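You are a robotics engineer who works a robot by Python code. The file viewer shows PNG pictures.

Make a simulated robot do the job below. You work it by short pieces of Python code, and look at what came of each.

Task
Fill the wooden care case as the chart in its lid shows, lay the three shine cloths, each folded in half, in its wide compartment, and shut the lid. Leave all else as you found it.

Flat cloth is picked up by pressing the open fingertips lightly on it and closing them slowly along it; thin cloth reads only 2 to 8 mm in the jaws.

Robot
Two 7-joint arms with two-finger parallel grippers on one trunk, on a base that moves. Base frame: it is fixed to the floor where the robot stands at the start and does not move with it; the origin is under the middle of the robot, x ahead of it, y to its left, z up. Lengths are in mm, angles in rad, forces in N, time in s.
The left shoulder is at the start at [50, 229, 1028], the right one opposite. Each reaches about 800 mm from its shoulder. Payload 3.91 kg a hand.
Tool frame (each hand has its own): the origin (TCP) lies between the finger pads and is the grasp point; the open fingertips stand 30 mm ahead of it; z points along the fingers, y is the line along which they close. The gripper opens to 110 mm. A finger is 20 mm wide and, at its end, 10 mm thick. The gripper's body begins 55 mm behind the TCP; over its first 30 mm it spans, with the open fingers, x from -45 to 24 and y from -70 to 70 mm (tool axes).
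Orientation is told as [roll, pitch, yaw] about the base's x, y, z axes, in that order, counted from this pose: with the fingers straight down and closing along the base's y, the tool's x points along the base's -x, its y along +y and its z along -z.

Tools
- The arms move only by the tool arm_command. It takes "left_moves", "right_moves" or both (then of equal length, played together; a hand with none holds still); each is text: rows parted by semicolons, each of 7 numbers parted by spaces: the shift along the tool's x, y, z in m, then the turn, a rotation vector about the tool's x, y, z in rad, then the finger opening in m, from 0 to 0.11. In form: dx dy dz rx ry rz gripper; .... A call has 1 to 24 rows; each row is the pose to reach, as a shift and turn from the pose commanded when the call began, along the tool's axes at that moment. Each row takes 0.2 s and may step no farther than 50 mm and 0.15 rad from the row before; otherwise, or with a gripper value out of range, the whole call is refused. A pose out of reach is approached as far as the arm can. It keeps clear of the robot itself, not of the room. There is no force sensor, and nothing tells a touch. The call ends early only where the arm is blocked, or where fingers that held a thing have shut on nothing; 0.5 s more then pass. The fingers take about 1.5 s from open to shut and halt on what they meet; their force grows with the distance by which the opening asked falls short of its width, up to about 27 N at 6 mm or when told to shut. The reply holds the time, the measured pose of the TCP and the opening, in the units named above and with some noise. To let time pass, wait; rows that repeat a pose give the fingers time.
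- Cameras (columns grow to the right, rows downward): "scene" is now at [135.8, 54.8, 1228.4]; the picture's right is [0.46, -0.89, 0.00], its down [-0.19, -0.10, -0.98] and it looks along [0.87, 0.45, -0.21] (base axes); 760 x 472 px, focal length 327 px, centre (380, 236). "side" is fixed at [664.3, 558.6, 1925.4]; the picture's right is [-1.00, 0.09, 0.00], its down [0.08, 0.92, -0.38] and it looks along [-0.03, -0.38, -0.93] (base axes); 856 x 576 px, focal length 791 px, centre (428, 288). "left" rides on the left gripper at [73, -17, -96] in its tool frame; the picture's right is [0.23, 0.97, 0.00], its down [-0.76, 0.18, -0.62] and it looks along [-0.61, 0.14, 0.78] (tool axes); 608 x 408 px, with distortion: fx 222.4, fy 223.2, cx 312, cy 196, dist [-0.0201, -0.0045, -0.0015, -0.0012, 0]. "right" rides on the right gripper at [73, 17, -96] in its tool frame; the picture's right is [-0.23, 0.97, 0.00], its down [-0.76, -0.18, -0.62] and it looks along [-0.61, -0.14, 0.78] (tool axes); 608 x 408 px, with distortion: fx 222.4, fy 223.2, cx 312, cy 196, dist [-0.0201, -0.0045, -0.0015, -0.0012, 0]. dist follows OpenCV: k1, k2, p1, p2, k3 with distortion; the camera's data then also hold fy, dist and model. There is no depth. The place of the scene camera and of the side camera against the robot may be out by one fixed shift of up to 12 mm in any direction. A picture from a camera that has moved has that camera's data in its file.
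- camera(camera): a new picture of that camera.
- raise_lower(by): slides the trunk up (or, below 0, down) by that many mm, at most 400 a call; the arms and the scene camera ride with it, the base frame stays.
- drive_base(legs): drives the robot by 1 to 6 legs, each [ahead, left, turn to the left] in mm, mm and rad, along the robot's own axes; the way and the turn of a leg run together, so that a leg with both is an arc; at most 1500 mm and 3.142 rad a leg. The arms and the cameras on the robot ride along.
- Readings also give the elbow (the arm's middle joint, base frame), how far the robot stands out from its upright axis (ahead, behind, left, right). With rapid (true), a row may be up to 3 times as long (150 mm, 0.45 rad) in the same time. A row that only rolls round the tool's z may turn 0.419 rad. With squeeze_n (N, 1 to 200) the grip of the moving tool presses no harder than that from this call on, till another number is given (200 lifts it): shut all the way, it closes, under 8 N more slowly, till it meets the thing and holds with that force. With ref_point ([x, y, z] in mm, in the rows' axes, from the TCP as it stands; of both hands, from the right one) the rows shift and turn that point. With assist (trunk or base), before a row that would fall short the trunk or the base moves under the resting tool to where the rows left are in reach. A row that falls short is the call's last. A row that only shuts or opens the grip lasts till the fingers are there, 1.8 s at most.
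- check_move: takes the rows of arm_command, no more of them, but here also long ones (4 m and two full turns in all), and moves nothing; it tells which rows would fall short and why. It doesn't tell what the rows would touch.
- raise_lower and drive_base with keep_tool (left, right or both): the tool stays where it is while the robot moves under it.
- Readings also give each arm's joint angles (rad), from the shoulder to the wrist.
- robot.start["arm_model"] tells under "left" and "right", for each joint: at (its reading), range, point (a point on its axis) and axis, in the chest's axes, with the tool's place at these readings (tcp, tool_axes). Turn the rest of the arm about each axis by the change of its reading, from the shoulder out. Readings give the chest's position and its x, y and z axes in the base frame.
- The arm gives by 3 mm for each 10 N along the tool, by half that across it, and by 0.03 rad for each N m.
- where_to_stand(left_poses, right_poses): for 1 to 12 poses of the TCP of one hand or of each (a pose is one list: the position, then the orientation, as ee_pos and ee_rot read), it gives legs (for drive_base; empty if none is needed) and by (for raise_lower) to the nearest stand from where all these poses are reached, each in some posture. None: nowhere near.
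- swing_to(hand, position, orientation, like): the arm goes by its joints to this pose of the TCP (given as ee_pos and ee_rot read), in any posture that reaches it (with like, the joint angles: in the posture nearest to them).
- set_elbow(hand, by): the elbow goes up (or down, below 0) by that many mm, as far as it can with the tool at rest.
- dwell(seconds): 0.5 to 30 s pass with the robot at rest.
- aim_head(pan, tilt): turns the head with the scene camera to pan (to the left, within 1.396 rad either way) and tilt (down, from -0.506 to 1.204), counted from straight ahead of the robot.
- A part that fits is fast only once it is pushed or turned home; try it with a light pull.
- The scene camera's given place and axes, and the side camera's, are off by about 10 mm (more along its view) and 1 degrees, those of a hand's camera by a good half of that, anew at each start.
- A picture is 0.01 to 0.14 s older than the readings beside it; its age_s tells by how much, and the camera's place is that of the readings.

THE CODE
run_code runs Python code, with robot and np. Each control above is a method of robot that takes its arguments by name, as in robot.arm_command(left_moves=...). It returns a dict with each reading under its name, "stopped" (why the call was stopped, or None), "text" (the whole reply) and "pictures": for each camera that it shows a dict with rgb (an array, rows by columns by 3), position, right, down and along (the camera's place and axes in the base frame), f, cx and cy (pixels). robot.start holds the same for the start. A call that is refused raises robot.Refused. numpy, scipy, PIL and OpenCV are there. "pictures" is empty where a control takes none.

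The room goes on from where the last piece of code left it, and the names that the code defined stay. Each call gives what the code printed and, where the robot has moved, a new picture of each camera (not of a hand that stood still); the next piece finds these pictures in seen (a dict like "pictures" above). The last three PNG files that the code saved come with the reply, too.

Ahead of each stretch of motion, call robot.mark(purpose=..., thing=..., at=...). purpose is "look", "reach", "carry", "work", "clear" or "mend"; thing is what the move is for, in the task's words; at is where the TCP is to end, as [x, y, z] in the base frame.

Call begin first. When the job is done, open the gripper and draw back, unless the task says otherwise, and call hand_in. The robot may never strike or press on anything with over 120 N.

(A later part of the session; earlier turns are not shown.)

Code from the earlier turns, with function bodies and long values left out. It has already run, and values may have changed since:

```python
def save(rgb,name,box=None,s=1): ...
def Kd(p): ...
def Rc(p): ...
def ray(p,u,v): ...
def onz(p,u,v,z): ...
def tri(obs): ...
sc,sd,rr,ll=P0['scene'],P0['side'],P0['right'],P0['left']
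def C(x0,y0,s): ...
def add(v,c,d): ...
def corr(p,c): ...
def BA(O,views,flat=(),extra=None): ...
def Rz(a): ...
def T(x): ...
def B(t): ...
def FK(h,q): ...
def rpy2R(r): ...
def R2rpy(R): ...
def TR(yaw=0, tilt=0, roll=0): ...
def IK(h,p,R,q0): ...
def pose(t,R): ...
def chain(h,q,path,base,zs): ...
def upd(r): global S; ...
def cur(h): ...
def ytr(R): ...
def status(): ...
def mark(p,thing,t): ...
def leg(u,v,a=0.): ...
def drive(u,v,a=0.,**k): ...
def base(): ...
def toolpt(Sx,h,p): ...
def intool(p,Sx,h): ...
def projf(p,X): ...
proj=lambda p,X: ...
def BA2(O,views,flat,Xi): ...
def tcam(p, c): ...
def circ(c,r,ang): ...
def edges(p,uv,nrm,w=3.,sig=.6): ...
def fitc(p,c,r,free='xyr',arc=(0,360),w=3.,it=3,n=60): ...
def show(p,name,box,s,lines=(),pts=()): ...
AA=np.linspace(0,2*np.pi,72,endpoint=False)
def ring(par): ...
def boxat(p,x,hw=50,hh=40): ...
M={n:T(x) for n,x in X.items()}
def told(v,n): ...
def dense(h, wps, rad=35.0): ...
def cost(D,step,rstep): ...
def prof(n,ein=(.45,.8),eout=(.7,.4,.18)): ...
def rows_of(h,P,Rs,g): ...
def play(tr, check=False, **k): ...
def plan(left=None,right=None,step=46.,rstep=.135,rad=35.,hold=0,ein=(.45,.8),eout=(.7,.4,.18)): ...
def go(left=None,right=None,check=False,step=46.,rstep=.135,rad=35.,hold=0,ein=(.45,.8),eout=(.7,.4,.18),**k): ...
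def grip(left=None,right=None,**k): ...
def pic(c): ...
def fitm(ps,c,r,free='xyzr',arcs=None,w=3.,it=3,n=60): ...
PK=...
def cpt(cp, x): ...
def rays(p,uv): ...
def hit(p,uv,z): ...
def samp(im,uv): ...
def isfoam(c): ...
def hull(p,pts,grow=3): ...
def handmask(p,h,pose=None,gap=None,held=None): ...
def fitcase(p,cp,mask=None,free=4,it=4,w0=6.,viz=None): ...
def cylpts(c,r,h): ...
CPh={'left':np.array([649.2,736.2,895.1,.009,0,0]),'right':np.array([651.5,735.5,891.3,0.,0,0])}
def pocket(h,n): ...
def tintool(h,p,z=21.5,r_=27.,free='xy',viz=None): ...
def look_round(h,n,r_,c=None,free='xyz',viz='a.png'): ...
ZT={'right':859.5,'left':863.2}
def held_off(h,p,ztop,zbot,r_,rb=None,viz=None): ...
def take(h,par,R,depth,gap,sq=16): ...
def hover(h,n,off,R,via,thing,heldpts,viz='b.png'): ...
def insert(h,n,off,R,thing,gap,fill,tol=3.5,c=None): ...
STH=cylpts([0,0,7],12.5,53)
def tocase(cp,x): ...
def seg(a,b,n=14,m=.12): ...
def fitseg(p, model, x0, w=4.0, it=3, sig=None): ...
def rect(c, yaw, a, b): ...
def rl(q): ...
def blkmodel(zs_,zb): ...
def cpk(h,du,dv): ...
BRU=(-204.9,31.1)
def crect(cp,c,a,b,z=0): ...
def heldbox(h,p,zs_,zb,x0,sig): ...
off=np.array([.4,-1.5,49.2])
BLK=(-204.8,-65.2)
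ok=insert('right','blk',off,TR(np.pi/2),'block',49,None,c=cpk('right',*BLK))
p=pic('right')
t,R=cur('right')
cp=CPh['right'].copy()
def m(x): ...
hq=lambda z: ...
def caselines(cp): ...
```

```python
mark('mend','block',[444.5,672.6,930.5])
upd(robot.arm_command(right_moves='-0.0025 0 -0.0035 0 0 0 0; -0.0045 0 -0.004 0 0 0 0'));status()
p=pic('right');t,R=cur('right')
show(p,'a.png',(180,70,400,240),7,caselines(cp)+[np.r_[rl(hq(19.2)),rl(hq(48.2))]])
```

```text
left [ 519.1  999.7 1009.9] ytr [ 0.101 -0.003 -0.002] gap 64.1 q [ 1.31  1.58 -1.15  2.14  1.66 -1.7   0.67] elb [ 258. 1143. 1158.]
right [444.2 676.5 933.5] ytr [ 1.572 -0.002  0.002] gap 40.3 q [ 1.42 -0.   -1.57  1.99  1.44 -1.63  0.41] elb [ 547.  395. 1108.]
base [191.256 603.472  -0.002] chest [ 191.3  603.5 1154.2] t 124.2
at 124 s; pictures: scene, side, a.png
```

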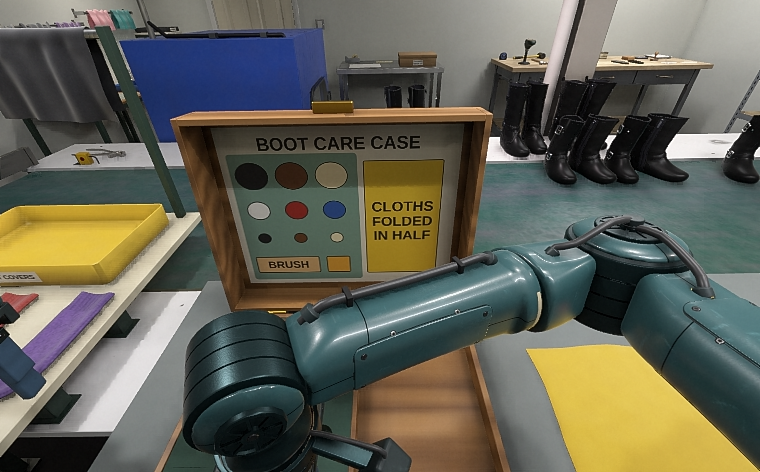

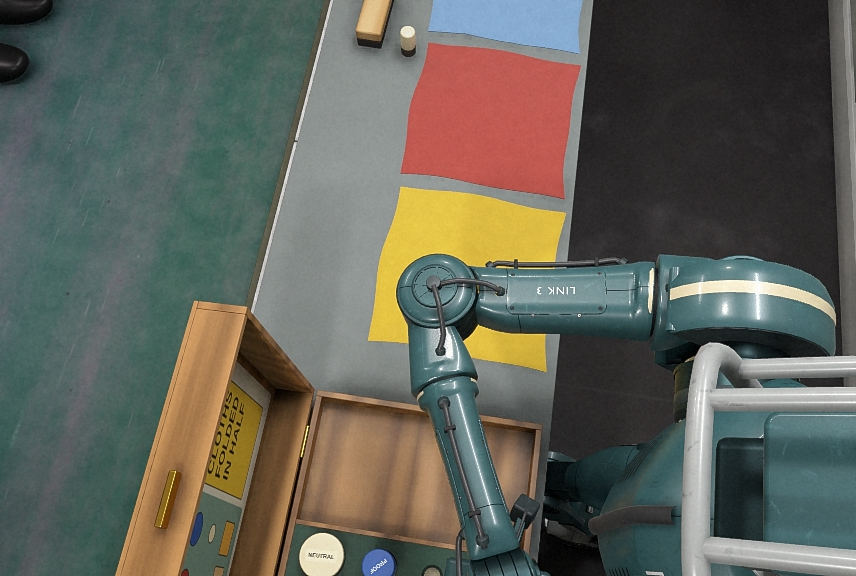

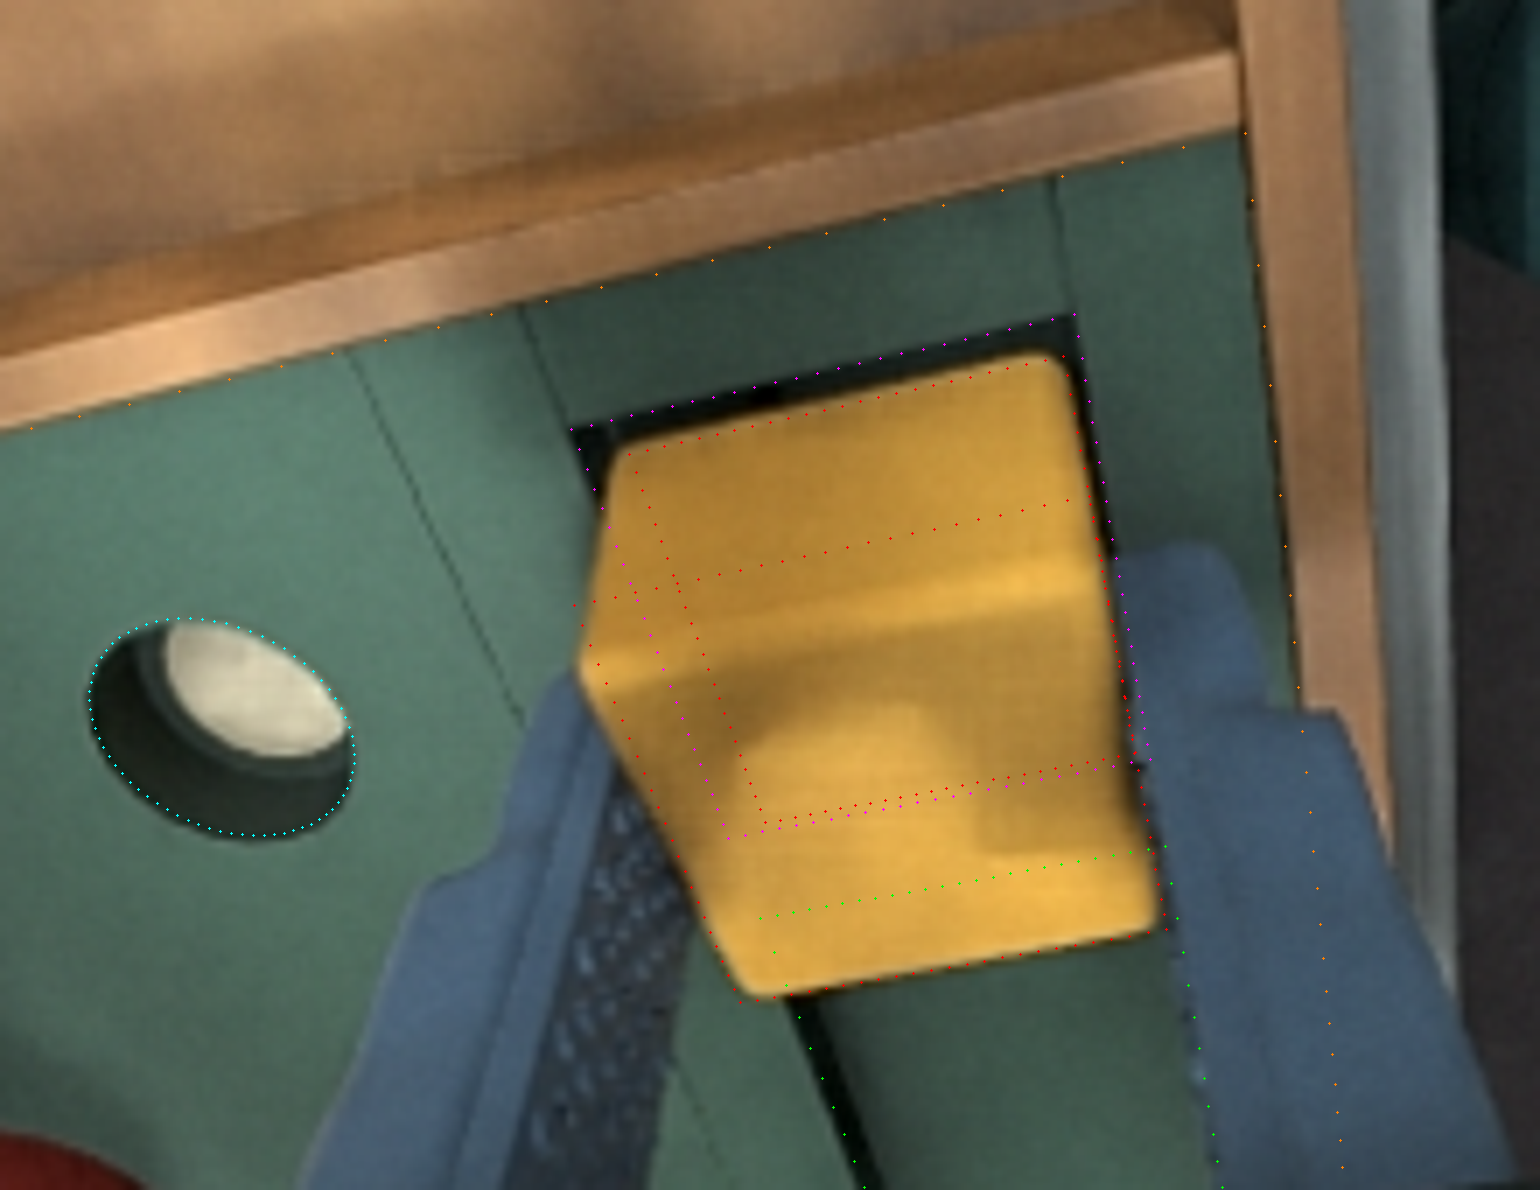

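```python
mark('clear','block',cur('right')[0])
grip(right=48)
p=pic('right');t,R=cur('right')
bq=lambda z:crect(cp,BLK,41.3,44,z)
show(p,'a.png',(180,70,400,240),7,caselines(cp)+[np.r_[rl(bq(18.5))]])
```

```text
at 125 s; pictures: scene, right, side, a.png
```

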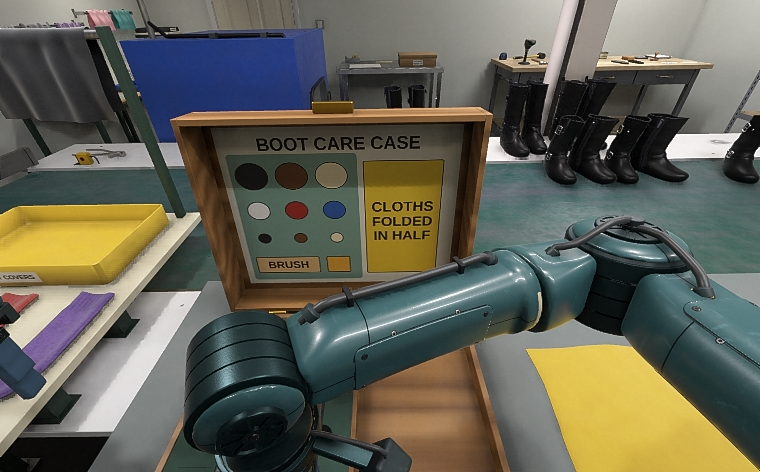

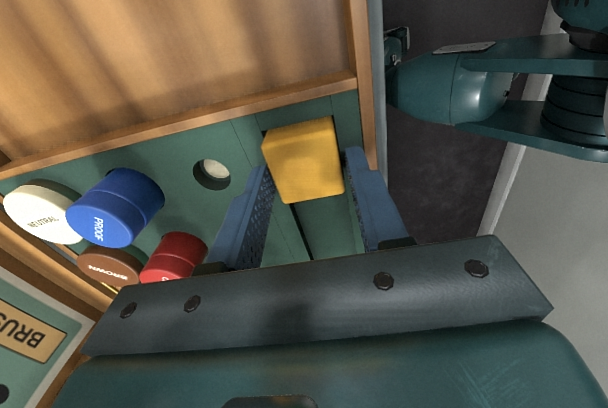

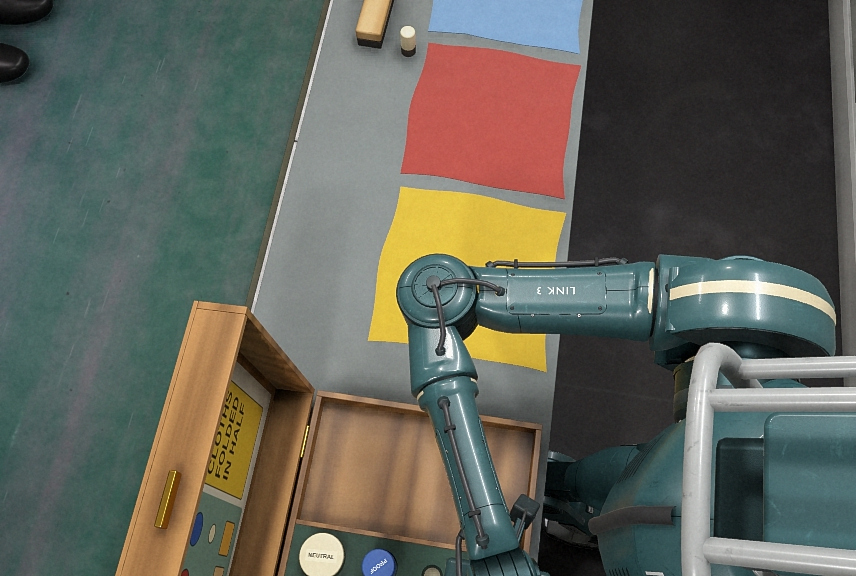

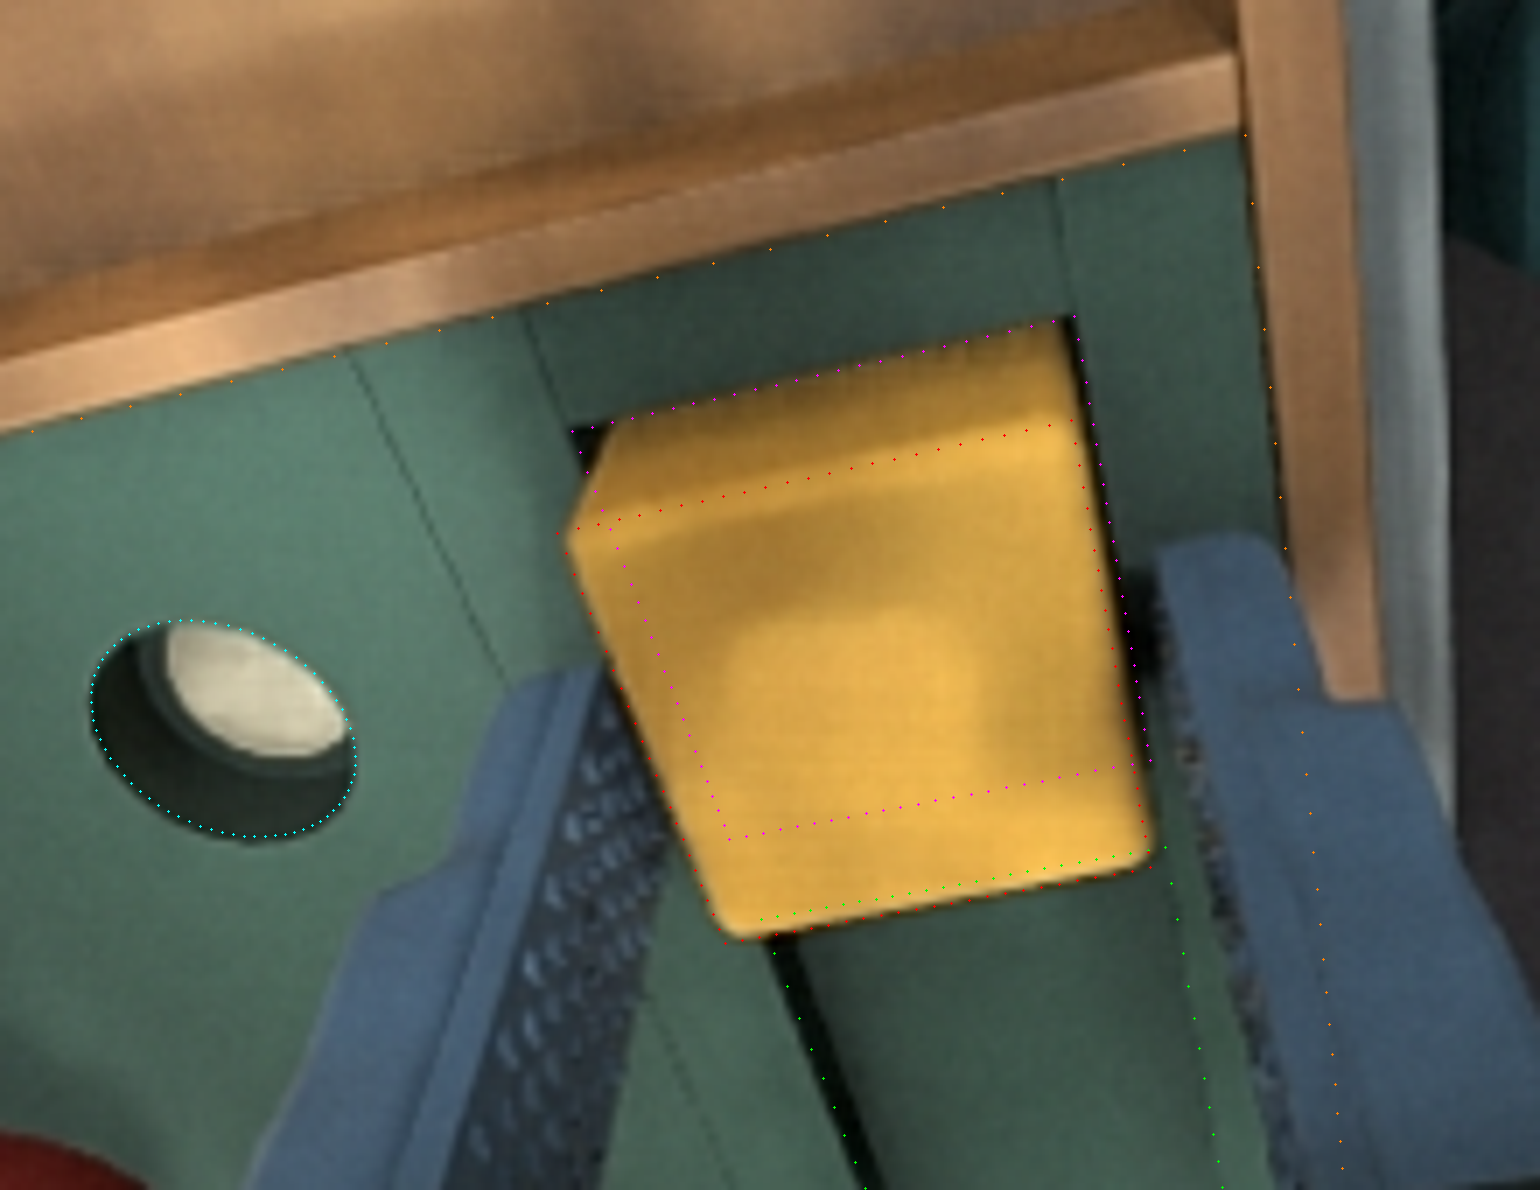

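```python
t=cur('right')[0]
mark('reach','brush',[744,-184,905])
go(right=[(t+[0,0,60],),([620,410,1005],TR(1.53),60)],left=[([540,930,1010],),([575,790,1010],TR(-.3),42)])
drive(190,5);status()
go(right=[([720,-183,995],TR(1.53),60),([744,-184,975],)],rad=40);status()
p=pic('right')
q=rect([744,-184,892],1.534,120,41)
show(p,'a.png',(200,0,420,230),5,[rl(q),rl(rect([744,-184,860],1.534,118,38))])
```

```text
left [ 574.7  190.3 1009.6] ytr [-0.294 -0.     0.002] gap 42.7 q [ 1.42  0.87 -1.25  2.1   1.59 -1.8   0.92] elb [ 453.  458. 1132.]
right [ 619.2 -190.7 1005.4] ytr [ 1.536  0.002 -0.005] gap 58.3 q [ 1.49  0.83 -1.35  1.92  1.57 -1.74 -0.45] elb [ 462. -442. 1145.]
base [189.789   2.714  -0.002] chest [ 189.8    2.7 1158.1] t 133.1
left [ 574.6  190.9 1009.5] ytr [-0.294 -0.     0.   ] gap 42.7 q [ 1.42  0.87 -1.25  2.1   1.59 -1.8   0.92] elb [ 453.  458. 1132.]
right [ 744.  -183.   975.2] ytr [ 1.527  0.002 -0.002] gap 58.3 q [ 1.47  0.56 -1.38  1.32  1.45 -1.68 -0.78] elb [ 512. -373. 1134.]
base [189.778   3.539  -0.002] chest [ 189.8    3.5 1158.1] t 134.8
at 135 s; pictures: scene, right, left, side, a.png
```

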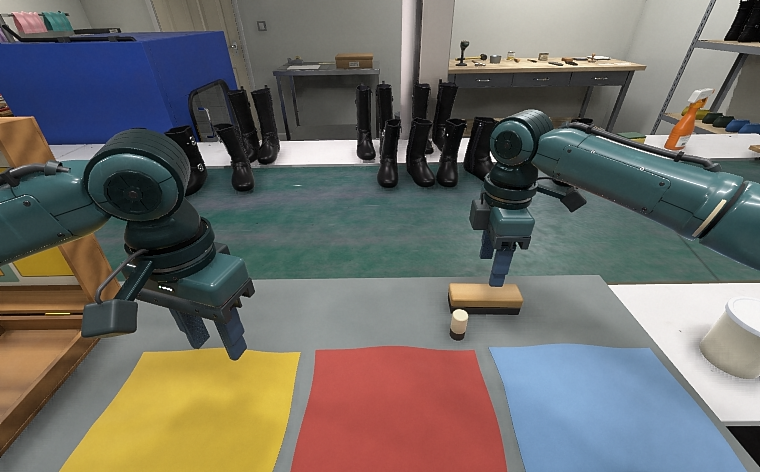

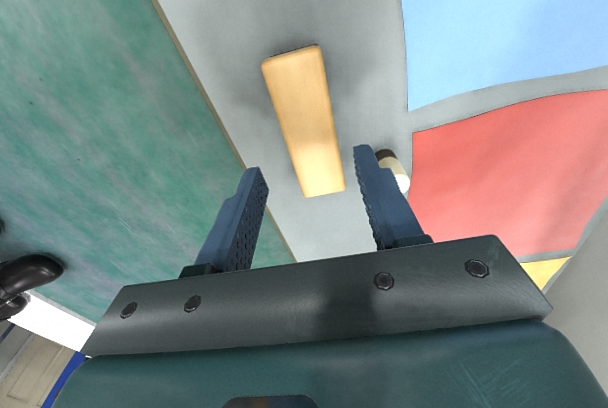

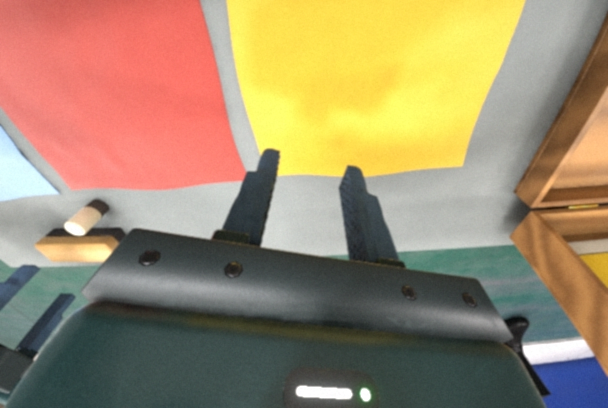

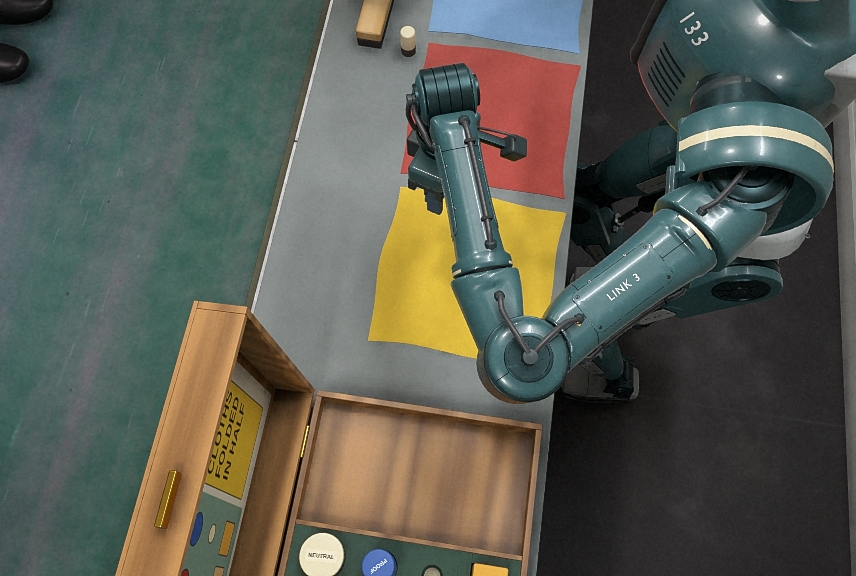

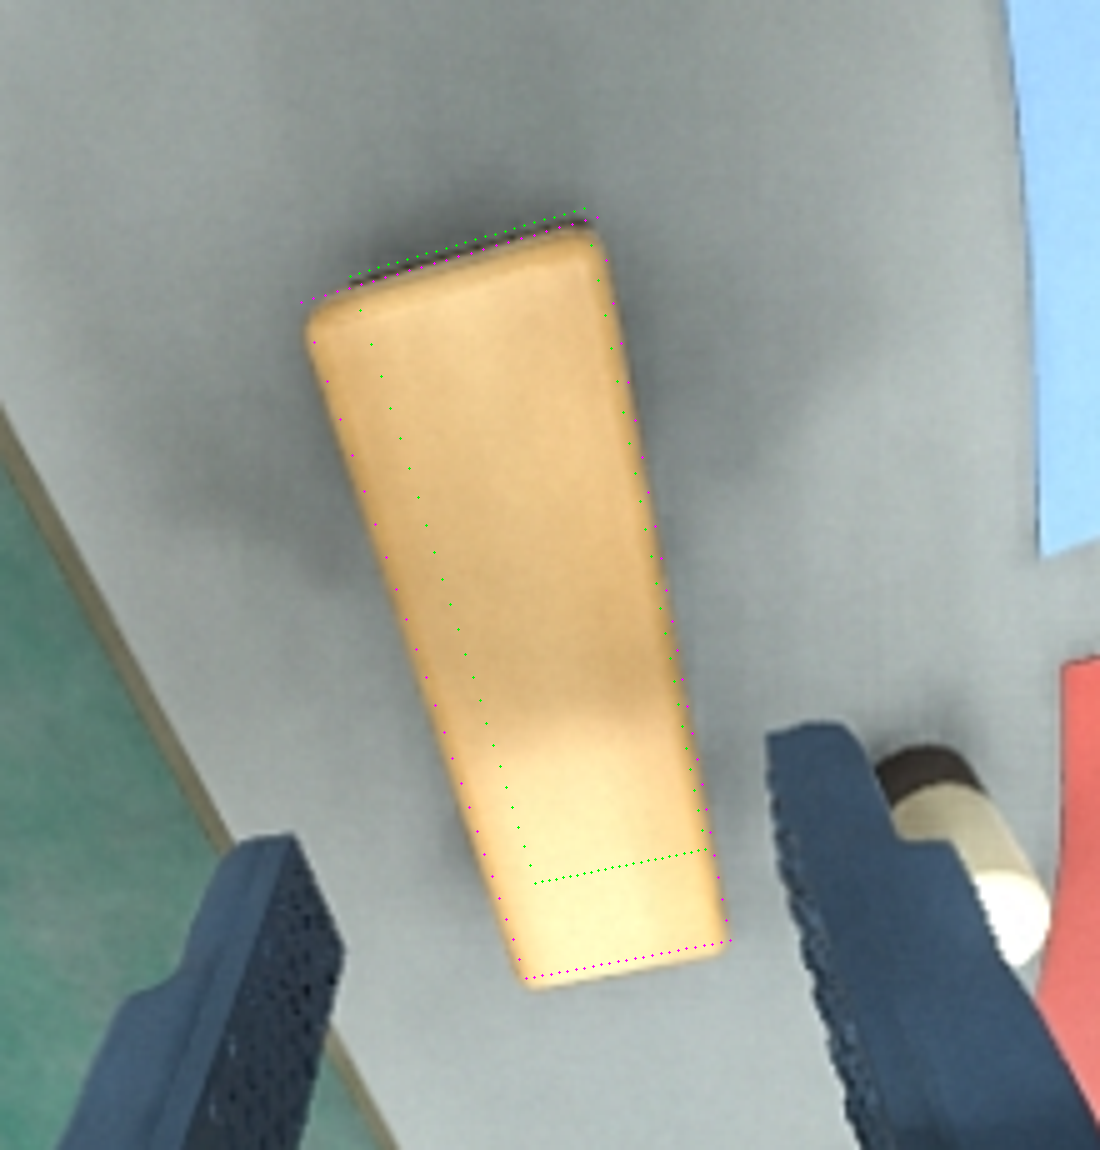

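```python
def brm(x):
    q=rect([x[0],x[1],891],x[2],x[3],x[4]);b=rect([x[0],x[1],860],x[2],x[3]-2,x[4]-3)
    return [(q[0],q[1]),(q[1],q[2]),(q[2],q[3]),(b[3],b[0])]
x,e=fitseg(p,brm,[744.3,-182,1.534,121,41.3],w=3);print(x,e)
R=TR(x[2]);tg=np.array([x[0],x[1],891.])-R@[0,-1.,17.5]
go(right=[(tg+[0,0,35],R,56),(tg,)],step=25)
grip(right=0,squeeze_n=18);status()
p=pic('right');t,R=cur('right');r_br=p;pose_br=(t,R)
x,e=fitseg(p,brm,x,sig=[5,5,.05,1,1],w=3);print(x,e)
q=rect([x[0],x[1],891],*x[2:]);show(p,'a.png',(200,0,420,280),4.5,[rl(q),rl(rect([x[0],x[1],860],x[2],x[3]-2,x[4]-3))])
offB=R.T@(np.array([x[0],x[1],ZT['right']])-t);dyawB=x[2]-ytr(R)[0];xB=x;print(offB,dyawB)
```

```text
[ 745.013 -181.419    1.53   121.918   41.683] 0.10834409550403755
left [ 574.6  191.  1009.4] ytr [-0.294 -0.     0.   ] gap 42.7 q [ 1.42  0.87 -1.25  2.1   1.59 -1.8   0.92] elb [ 453.  458. 1132.]
right [ 743.6 -181.9  908.6] ytr [ 1.534 -0.001  0.   ] gap 41.5 q [ 1.38  0.55 -1.44  1.3   1.4  -1.56 -0.79] elb [ 510. -370. 1107.]
base [189.824   3.757  -0.002] chest [ 189.8    3.8 1157.2] t 137.5
[ 745.582 -180.683    1.532  123.857   43.05 ] 0.12655677798734066
[-1.325 -1.916 49.099] -0.0018987817091495884
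at 138 s; pictures: scene, right, side, a.png
```

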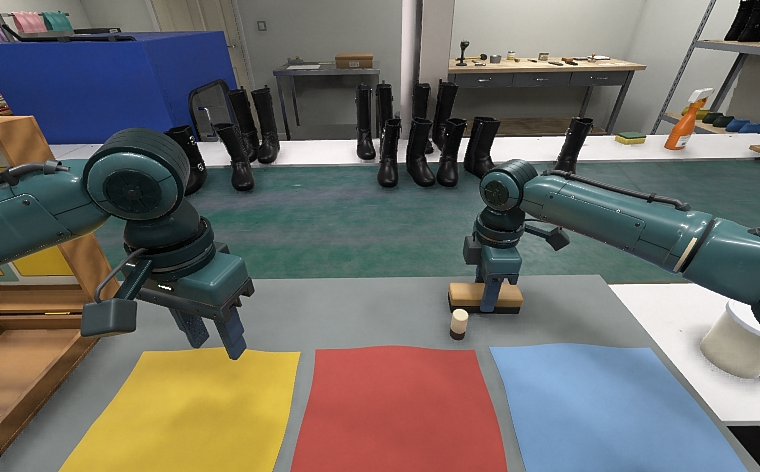

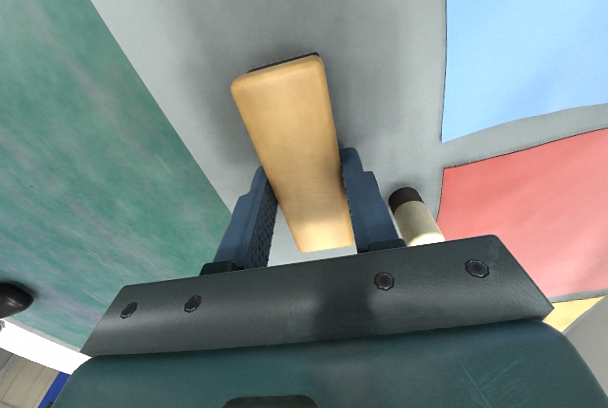

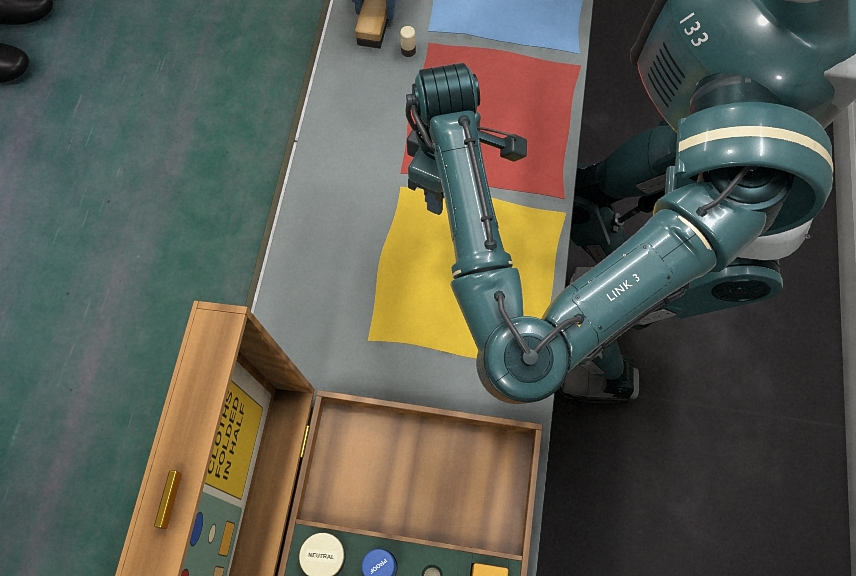

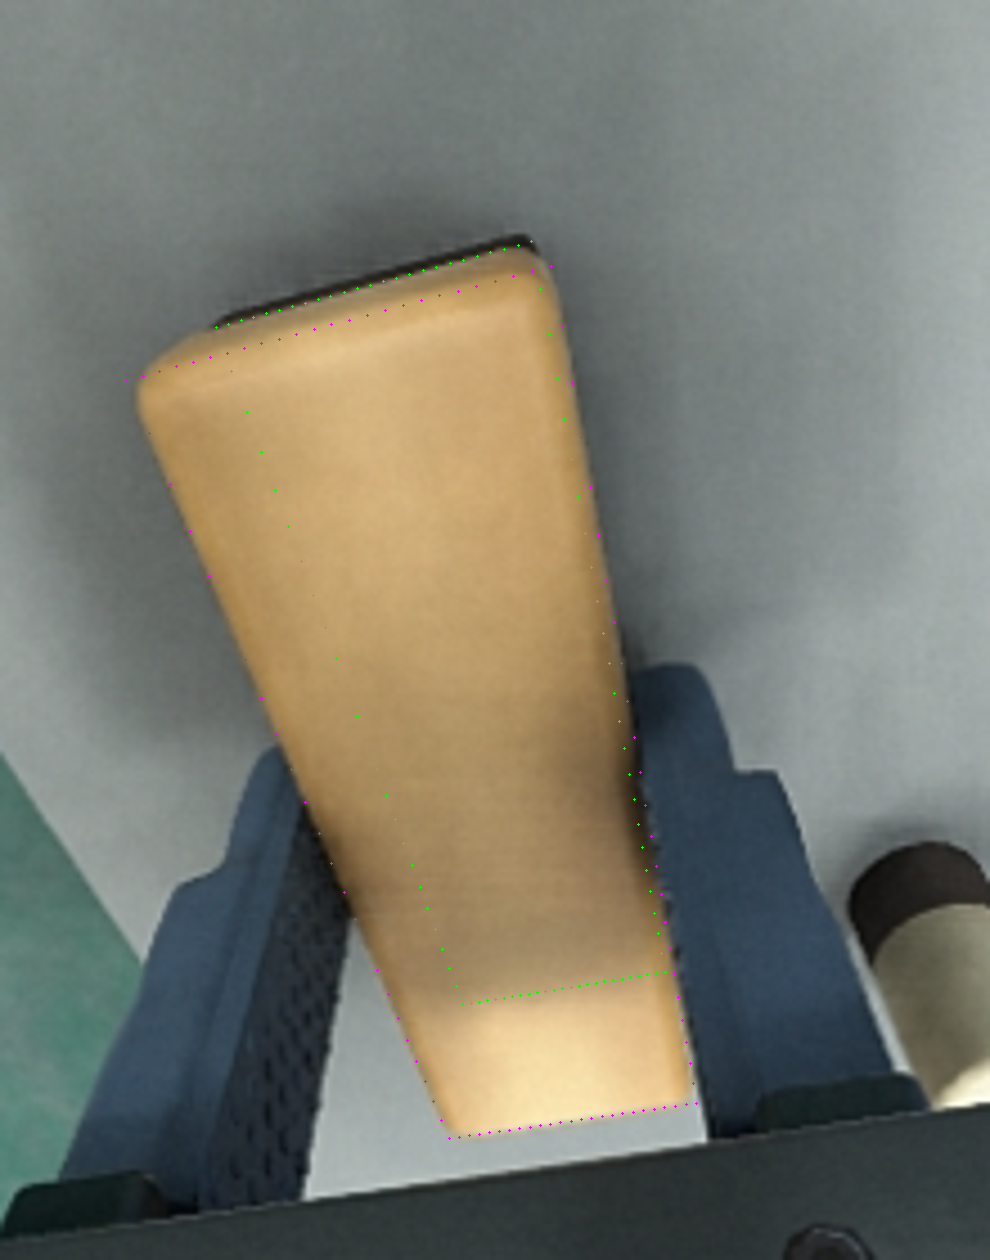

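```python
t=cur('right')[0]
mark('carry','brush',[590,-370,1010])
go(right=[(t+[0,0,70],),([610,-370,1010],TR(np.pi/2))],left=[([610,110,1010],),([640,10,1005],TR(-.5),42)])
mark('reach','cream stick',[681,-124,921])
go(left=[([670,-112,998],),([678,-123,982],)],rad=30);status()
par=look_round('left','s_cream',11.6,[681,-124,911.2],free='xyr')
```

```text
left [ 676.8 -122.9  982.5] ytr [-0.499 -0.     0.002] gap 42.7 q [ 1.53 -0.23 -1.45  0.93  1.46 -1.66  0.65] elb [ 537.  143. 1150.]
right [ 610.5 -369.9 1010.3] ytr [ 1.572 -0.     0.002] gap 41.3 q [ 1.47  1.26 -1.32  1.84  1.58 -1.73 -0.99] elb [ 352. -515. 1152.]
base [189.824   3.757  -0.002] chest [ 189.8    3.8 1158.3] t 141.3
s_cream [ 679.634 -124.507  911.2     11.578] 0.02
at 141 s; pictures: scene, right, left, side, a.png
```

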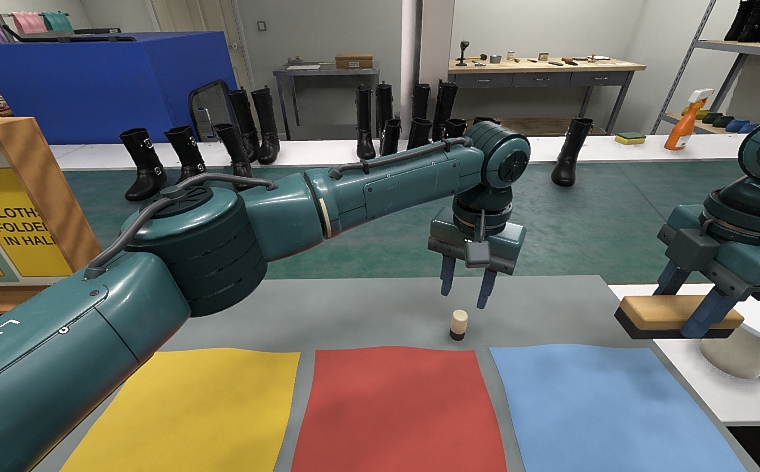

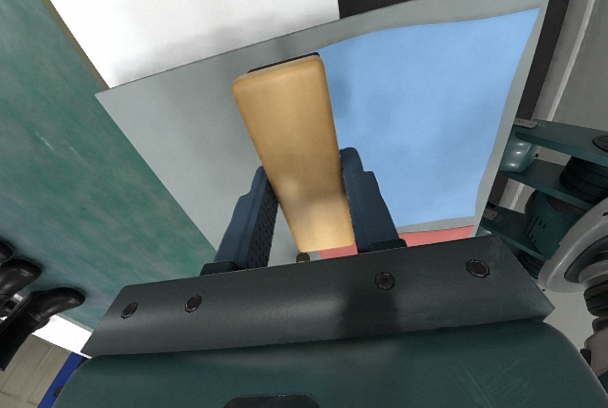

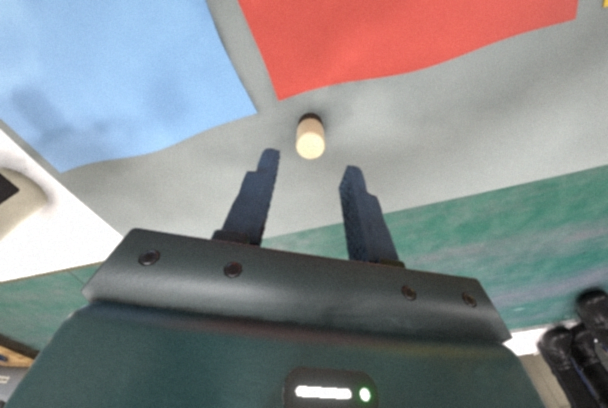

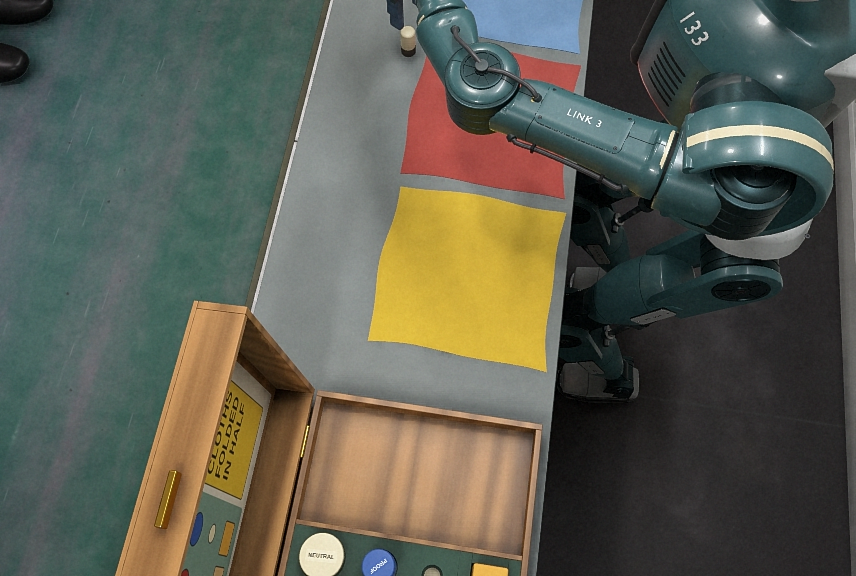

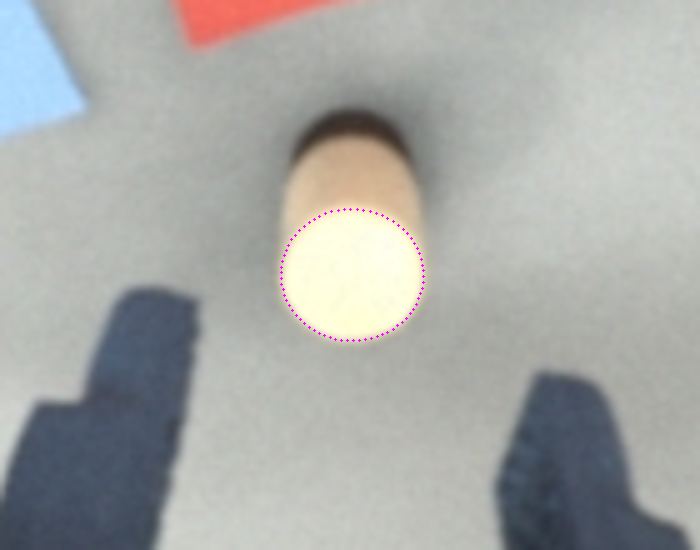

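```python
zt_,zb_=take('left',par,TR(-.5),9.5,40,sq=14)
p=pic('left');oa,ob=held_off('left',p,zt_,zb_,11.6,11.4,'a.png')
t=cur('left')[0]
mark('carry','cream stick and brush',[520,676,1010])
go(left=[(t+[0,0,70],),([520,40,1010],TR(-.3))],right=[([590,-280,1010],),([540,-215,1010],)])
drive(190,640);status()
p=pic('left');cp=fitcase(p,CPh['left'],handmask(p,'left',held=STH),free=2)
show(p,'b.png',(100,0,520,260),4,caselines(CPh['left']))
```

```text
gap 22.8
 top [0.926 0.198 9.596] 0.52 bottom [ 0.747  0.126 57.599] 0.11
left [ 522.8  674.5 1010.1] ytr [-0.308 -0.005 -0.01 ] gap 22.8 q [ 1.56  0.42 -1.41  2.08  1.64 -1.7   1.36] elb [ 534.  972. 1157.]
right [ 541.1  419.4 1010.3] ytr [ 1.569 -0.005  0.002] gap 41.3 q [ 1.5   1.03 -1.33  2.23  1.65 -1.74 -0.37] elb [ 415.  151. 1150.]
base [191.217 638.109  -0.003] chest [ 191.2  638.1 1157.6] t 152.2
 case [647.368 735.435 895.124   0.009   0.      0.   ] n 13 res 0.04 bias -0.00
at 152 s; pictures: scene, right, left, side, a.png, b.png
```

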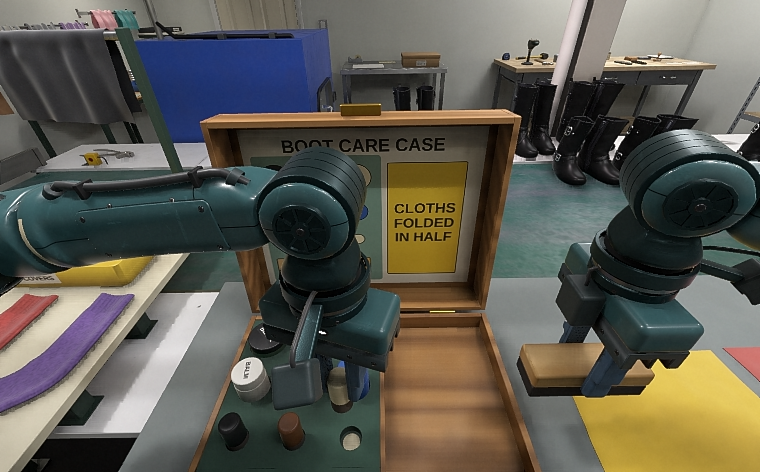

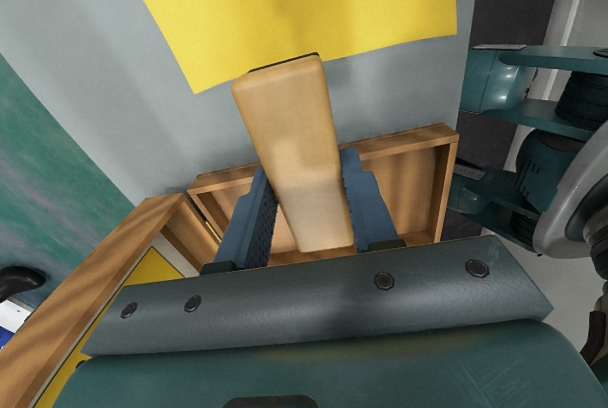

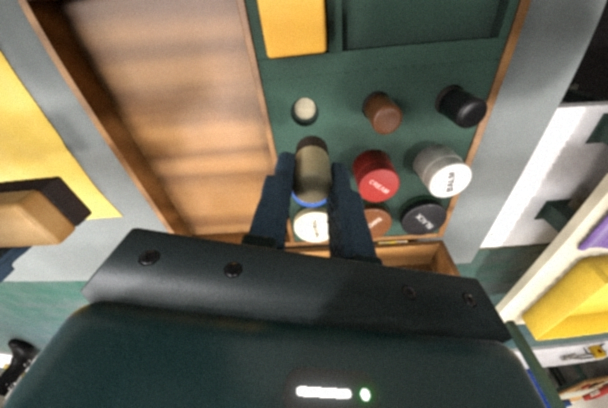

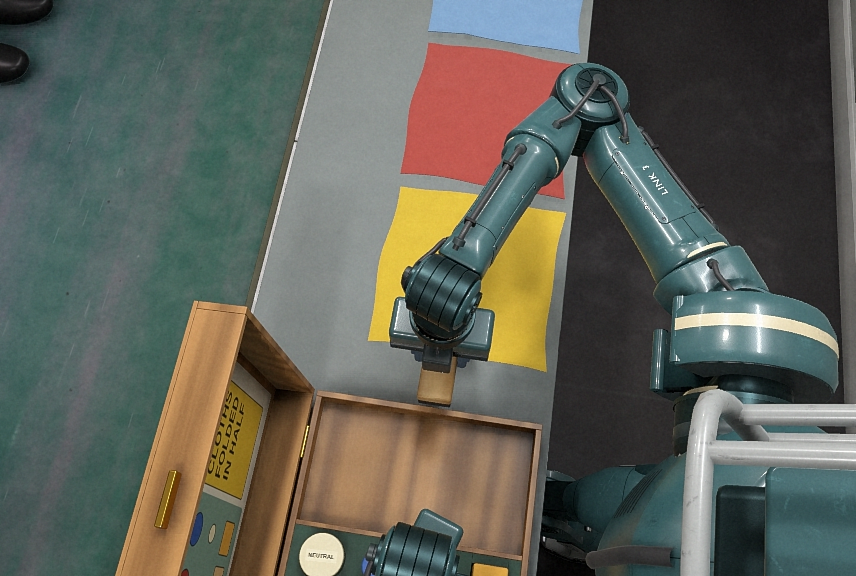

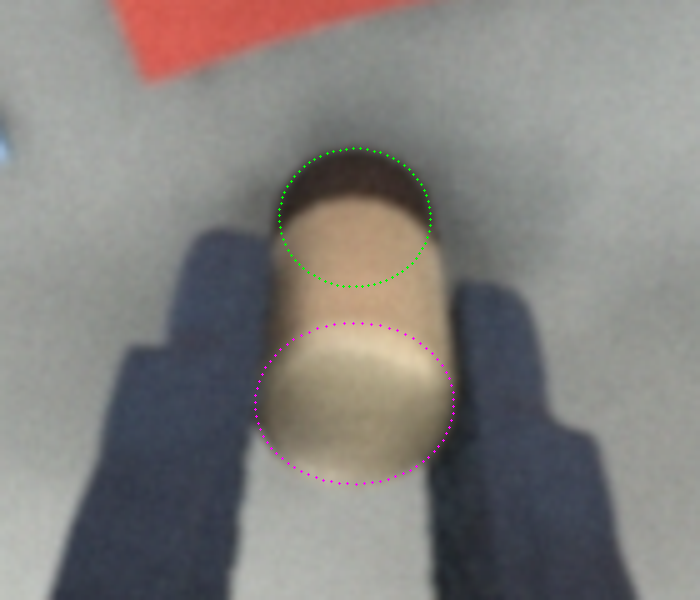

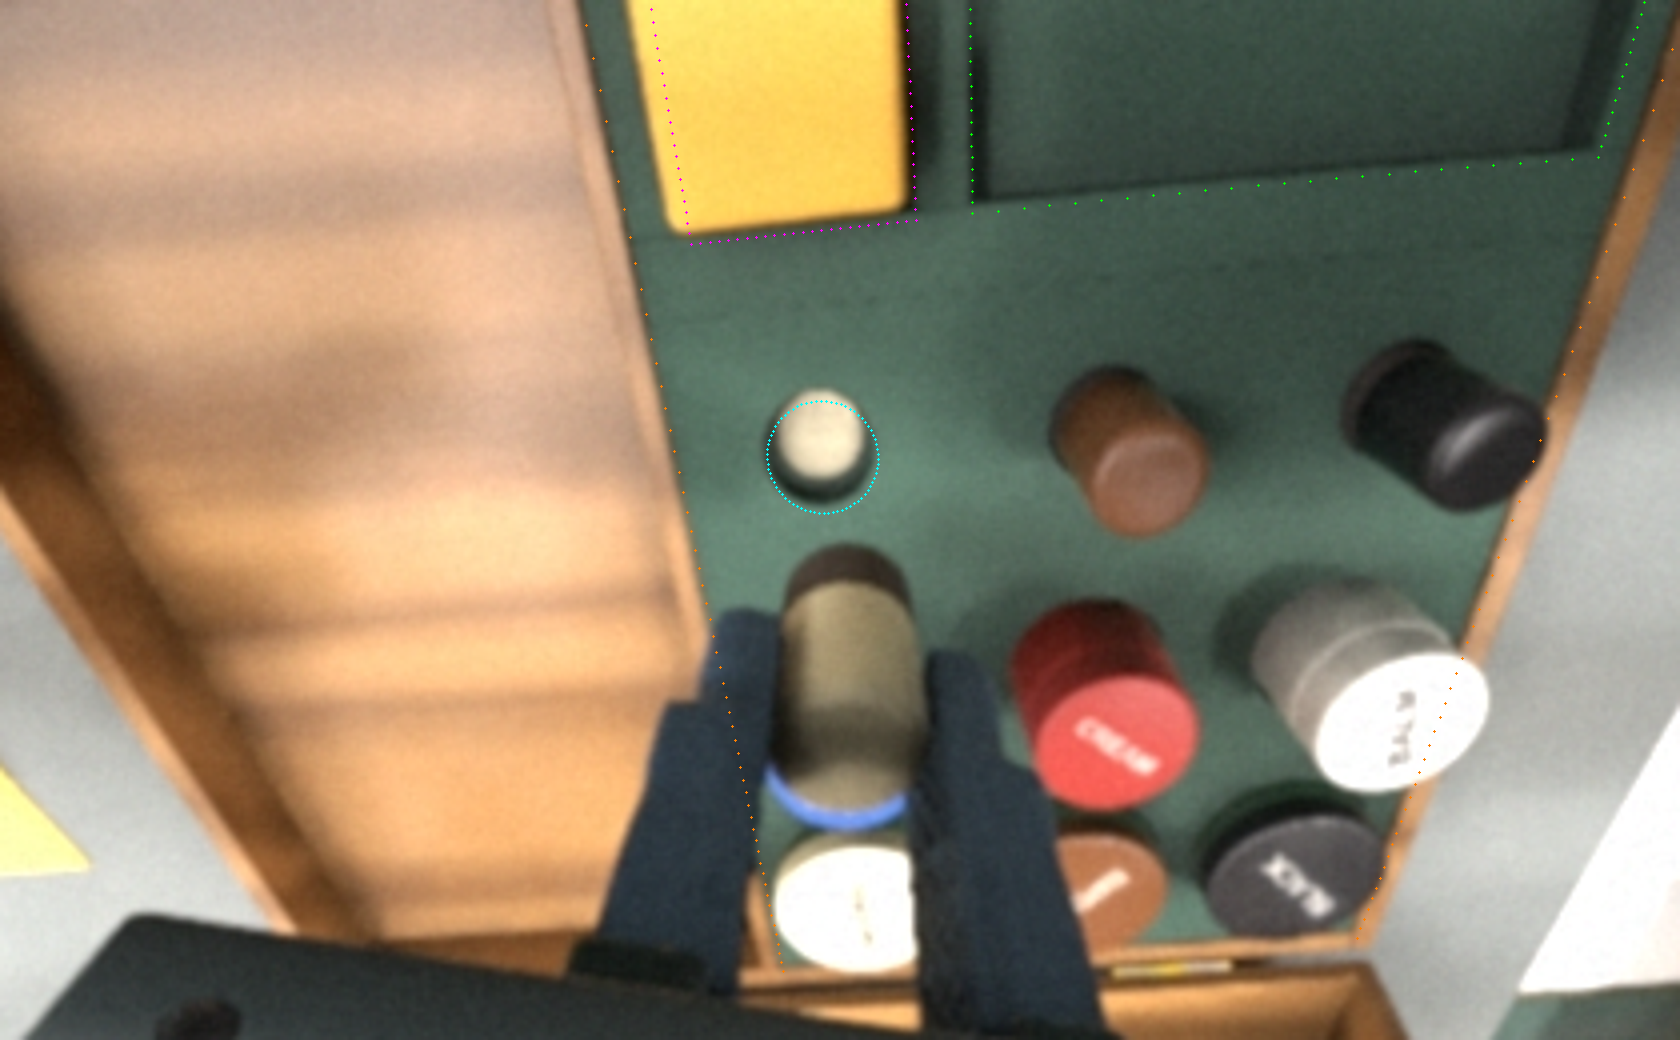

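```python
def linefit(p,cp,A,sig=(5,5,2,.005),w=4):
    def m(x):
        c=np.r_[x[:4],0,0];return [(cpt(c,a),cpt(c,b)) for a,b in A]
    x,e=fitseg(p,m,cp[:4],sig=list(sig),w=w);print(' lines',x,round(e,2));return np.r_[x,0,0]
c1=linefit(p,cp,[([-182.4,-25,0],[-182.4,85,0]),([-182.4,-30.6,0],[-210,-30.6,0]),([-182.4,92.8,0],[-215,92.8,0]),([-200,-100,2.5],[-100,-100,2.5])])
print(fitc(p,cpt(c1,[*PK['p_scream'][:2],0]),13,free='xy',w=2),cpt(c1,[*PK['p_scream'][:2],0]))
CPh['left']=c1
oa,ob=held_off('left',p,zt_,zb_,11.6,11.4)
off=np.array([ob[0],ob[1],zb_]);R=TR(-.3)
tg=pocket('left','p_scream')+[0,0,9]-R@off
mark('carry','cream stick',tg-[0,0,20])
go(left=[(tg+[0,0,15],R),(tg,)],step=20,rad=8);status()
p=pic('left');t,R=cur('left')
oa,ob=held_off('left',p,zt_,zb_,11.6,11.4)
c1=linefit(p,c1,[([-182.4,-25,0],[-182.4,85,0]),([-182.4,-30.6,0],[-210,-30.6,0]),([-182.4,92.8,0],[-215,92.8,0]),([-200,-100,2.5],[-130,-100,2.5])],w=3)
print(fitc(p,cpt(c1,[*PK['p_scream'][:2],0]),13,free='xy',w=2,arc=(100,225)),cpt(c1,[*PK['p_scream'][:2],0]),t+R@ob)
show(p,'a.png',(220,20,480,220),6,caselines(c1)+[circ(t+R@ob,11.4,AA)])
```

```text
lines [647.945 733.842 894.689   0.002] 0.3
(array([511.584, 667.894, 894.689,  13.   ]), 0.12917517552423538) [511.74  667.244 894.689]
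 top [-2.678  0.49   9.589] 0.21 bottom [ 0.538  0.288 57.6  ] 0.05
left [512.4 665.5 960.8] ytr [-0.299 -0.002  0.004] gap 22.8 q [ 1.47  0.39 -1.5   2.1   1.51 -1.65  1.42] elb [ 536.  964. 1130.]
right [ 541.2  418.3 1010. ] ytr [ 1.569 -0.004  0.002] gap 41.3 q [ 1.5   1.03 -1.33  2.23  1.65 -1.74 -0.37] elb [ 415.  151. 1150.]
base [191.208 636.968  -0.003] chest [ 191.2  637.  1157.5] t 153.8
 top [0.191 0.458 9.599] 0.14 bottom [ 0.537  0.244 57.602] 0.11
 lines [647.906 733.755 894.853   0.003] 0.25
(array([511.845, 667.979, 894.853,  13.   ]), 0.1563280191961517) [511.751 667.056 894.853] [511.886 666.1   903.201]
at 154 s; pictures: scene, left, side, a.png
```

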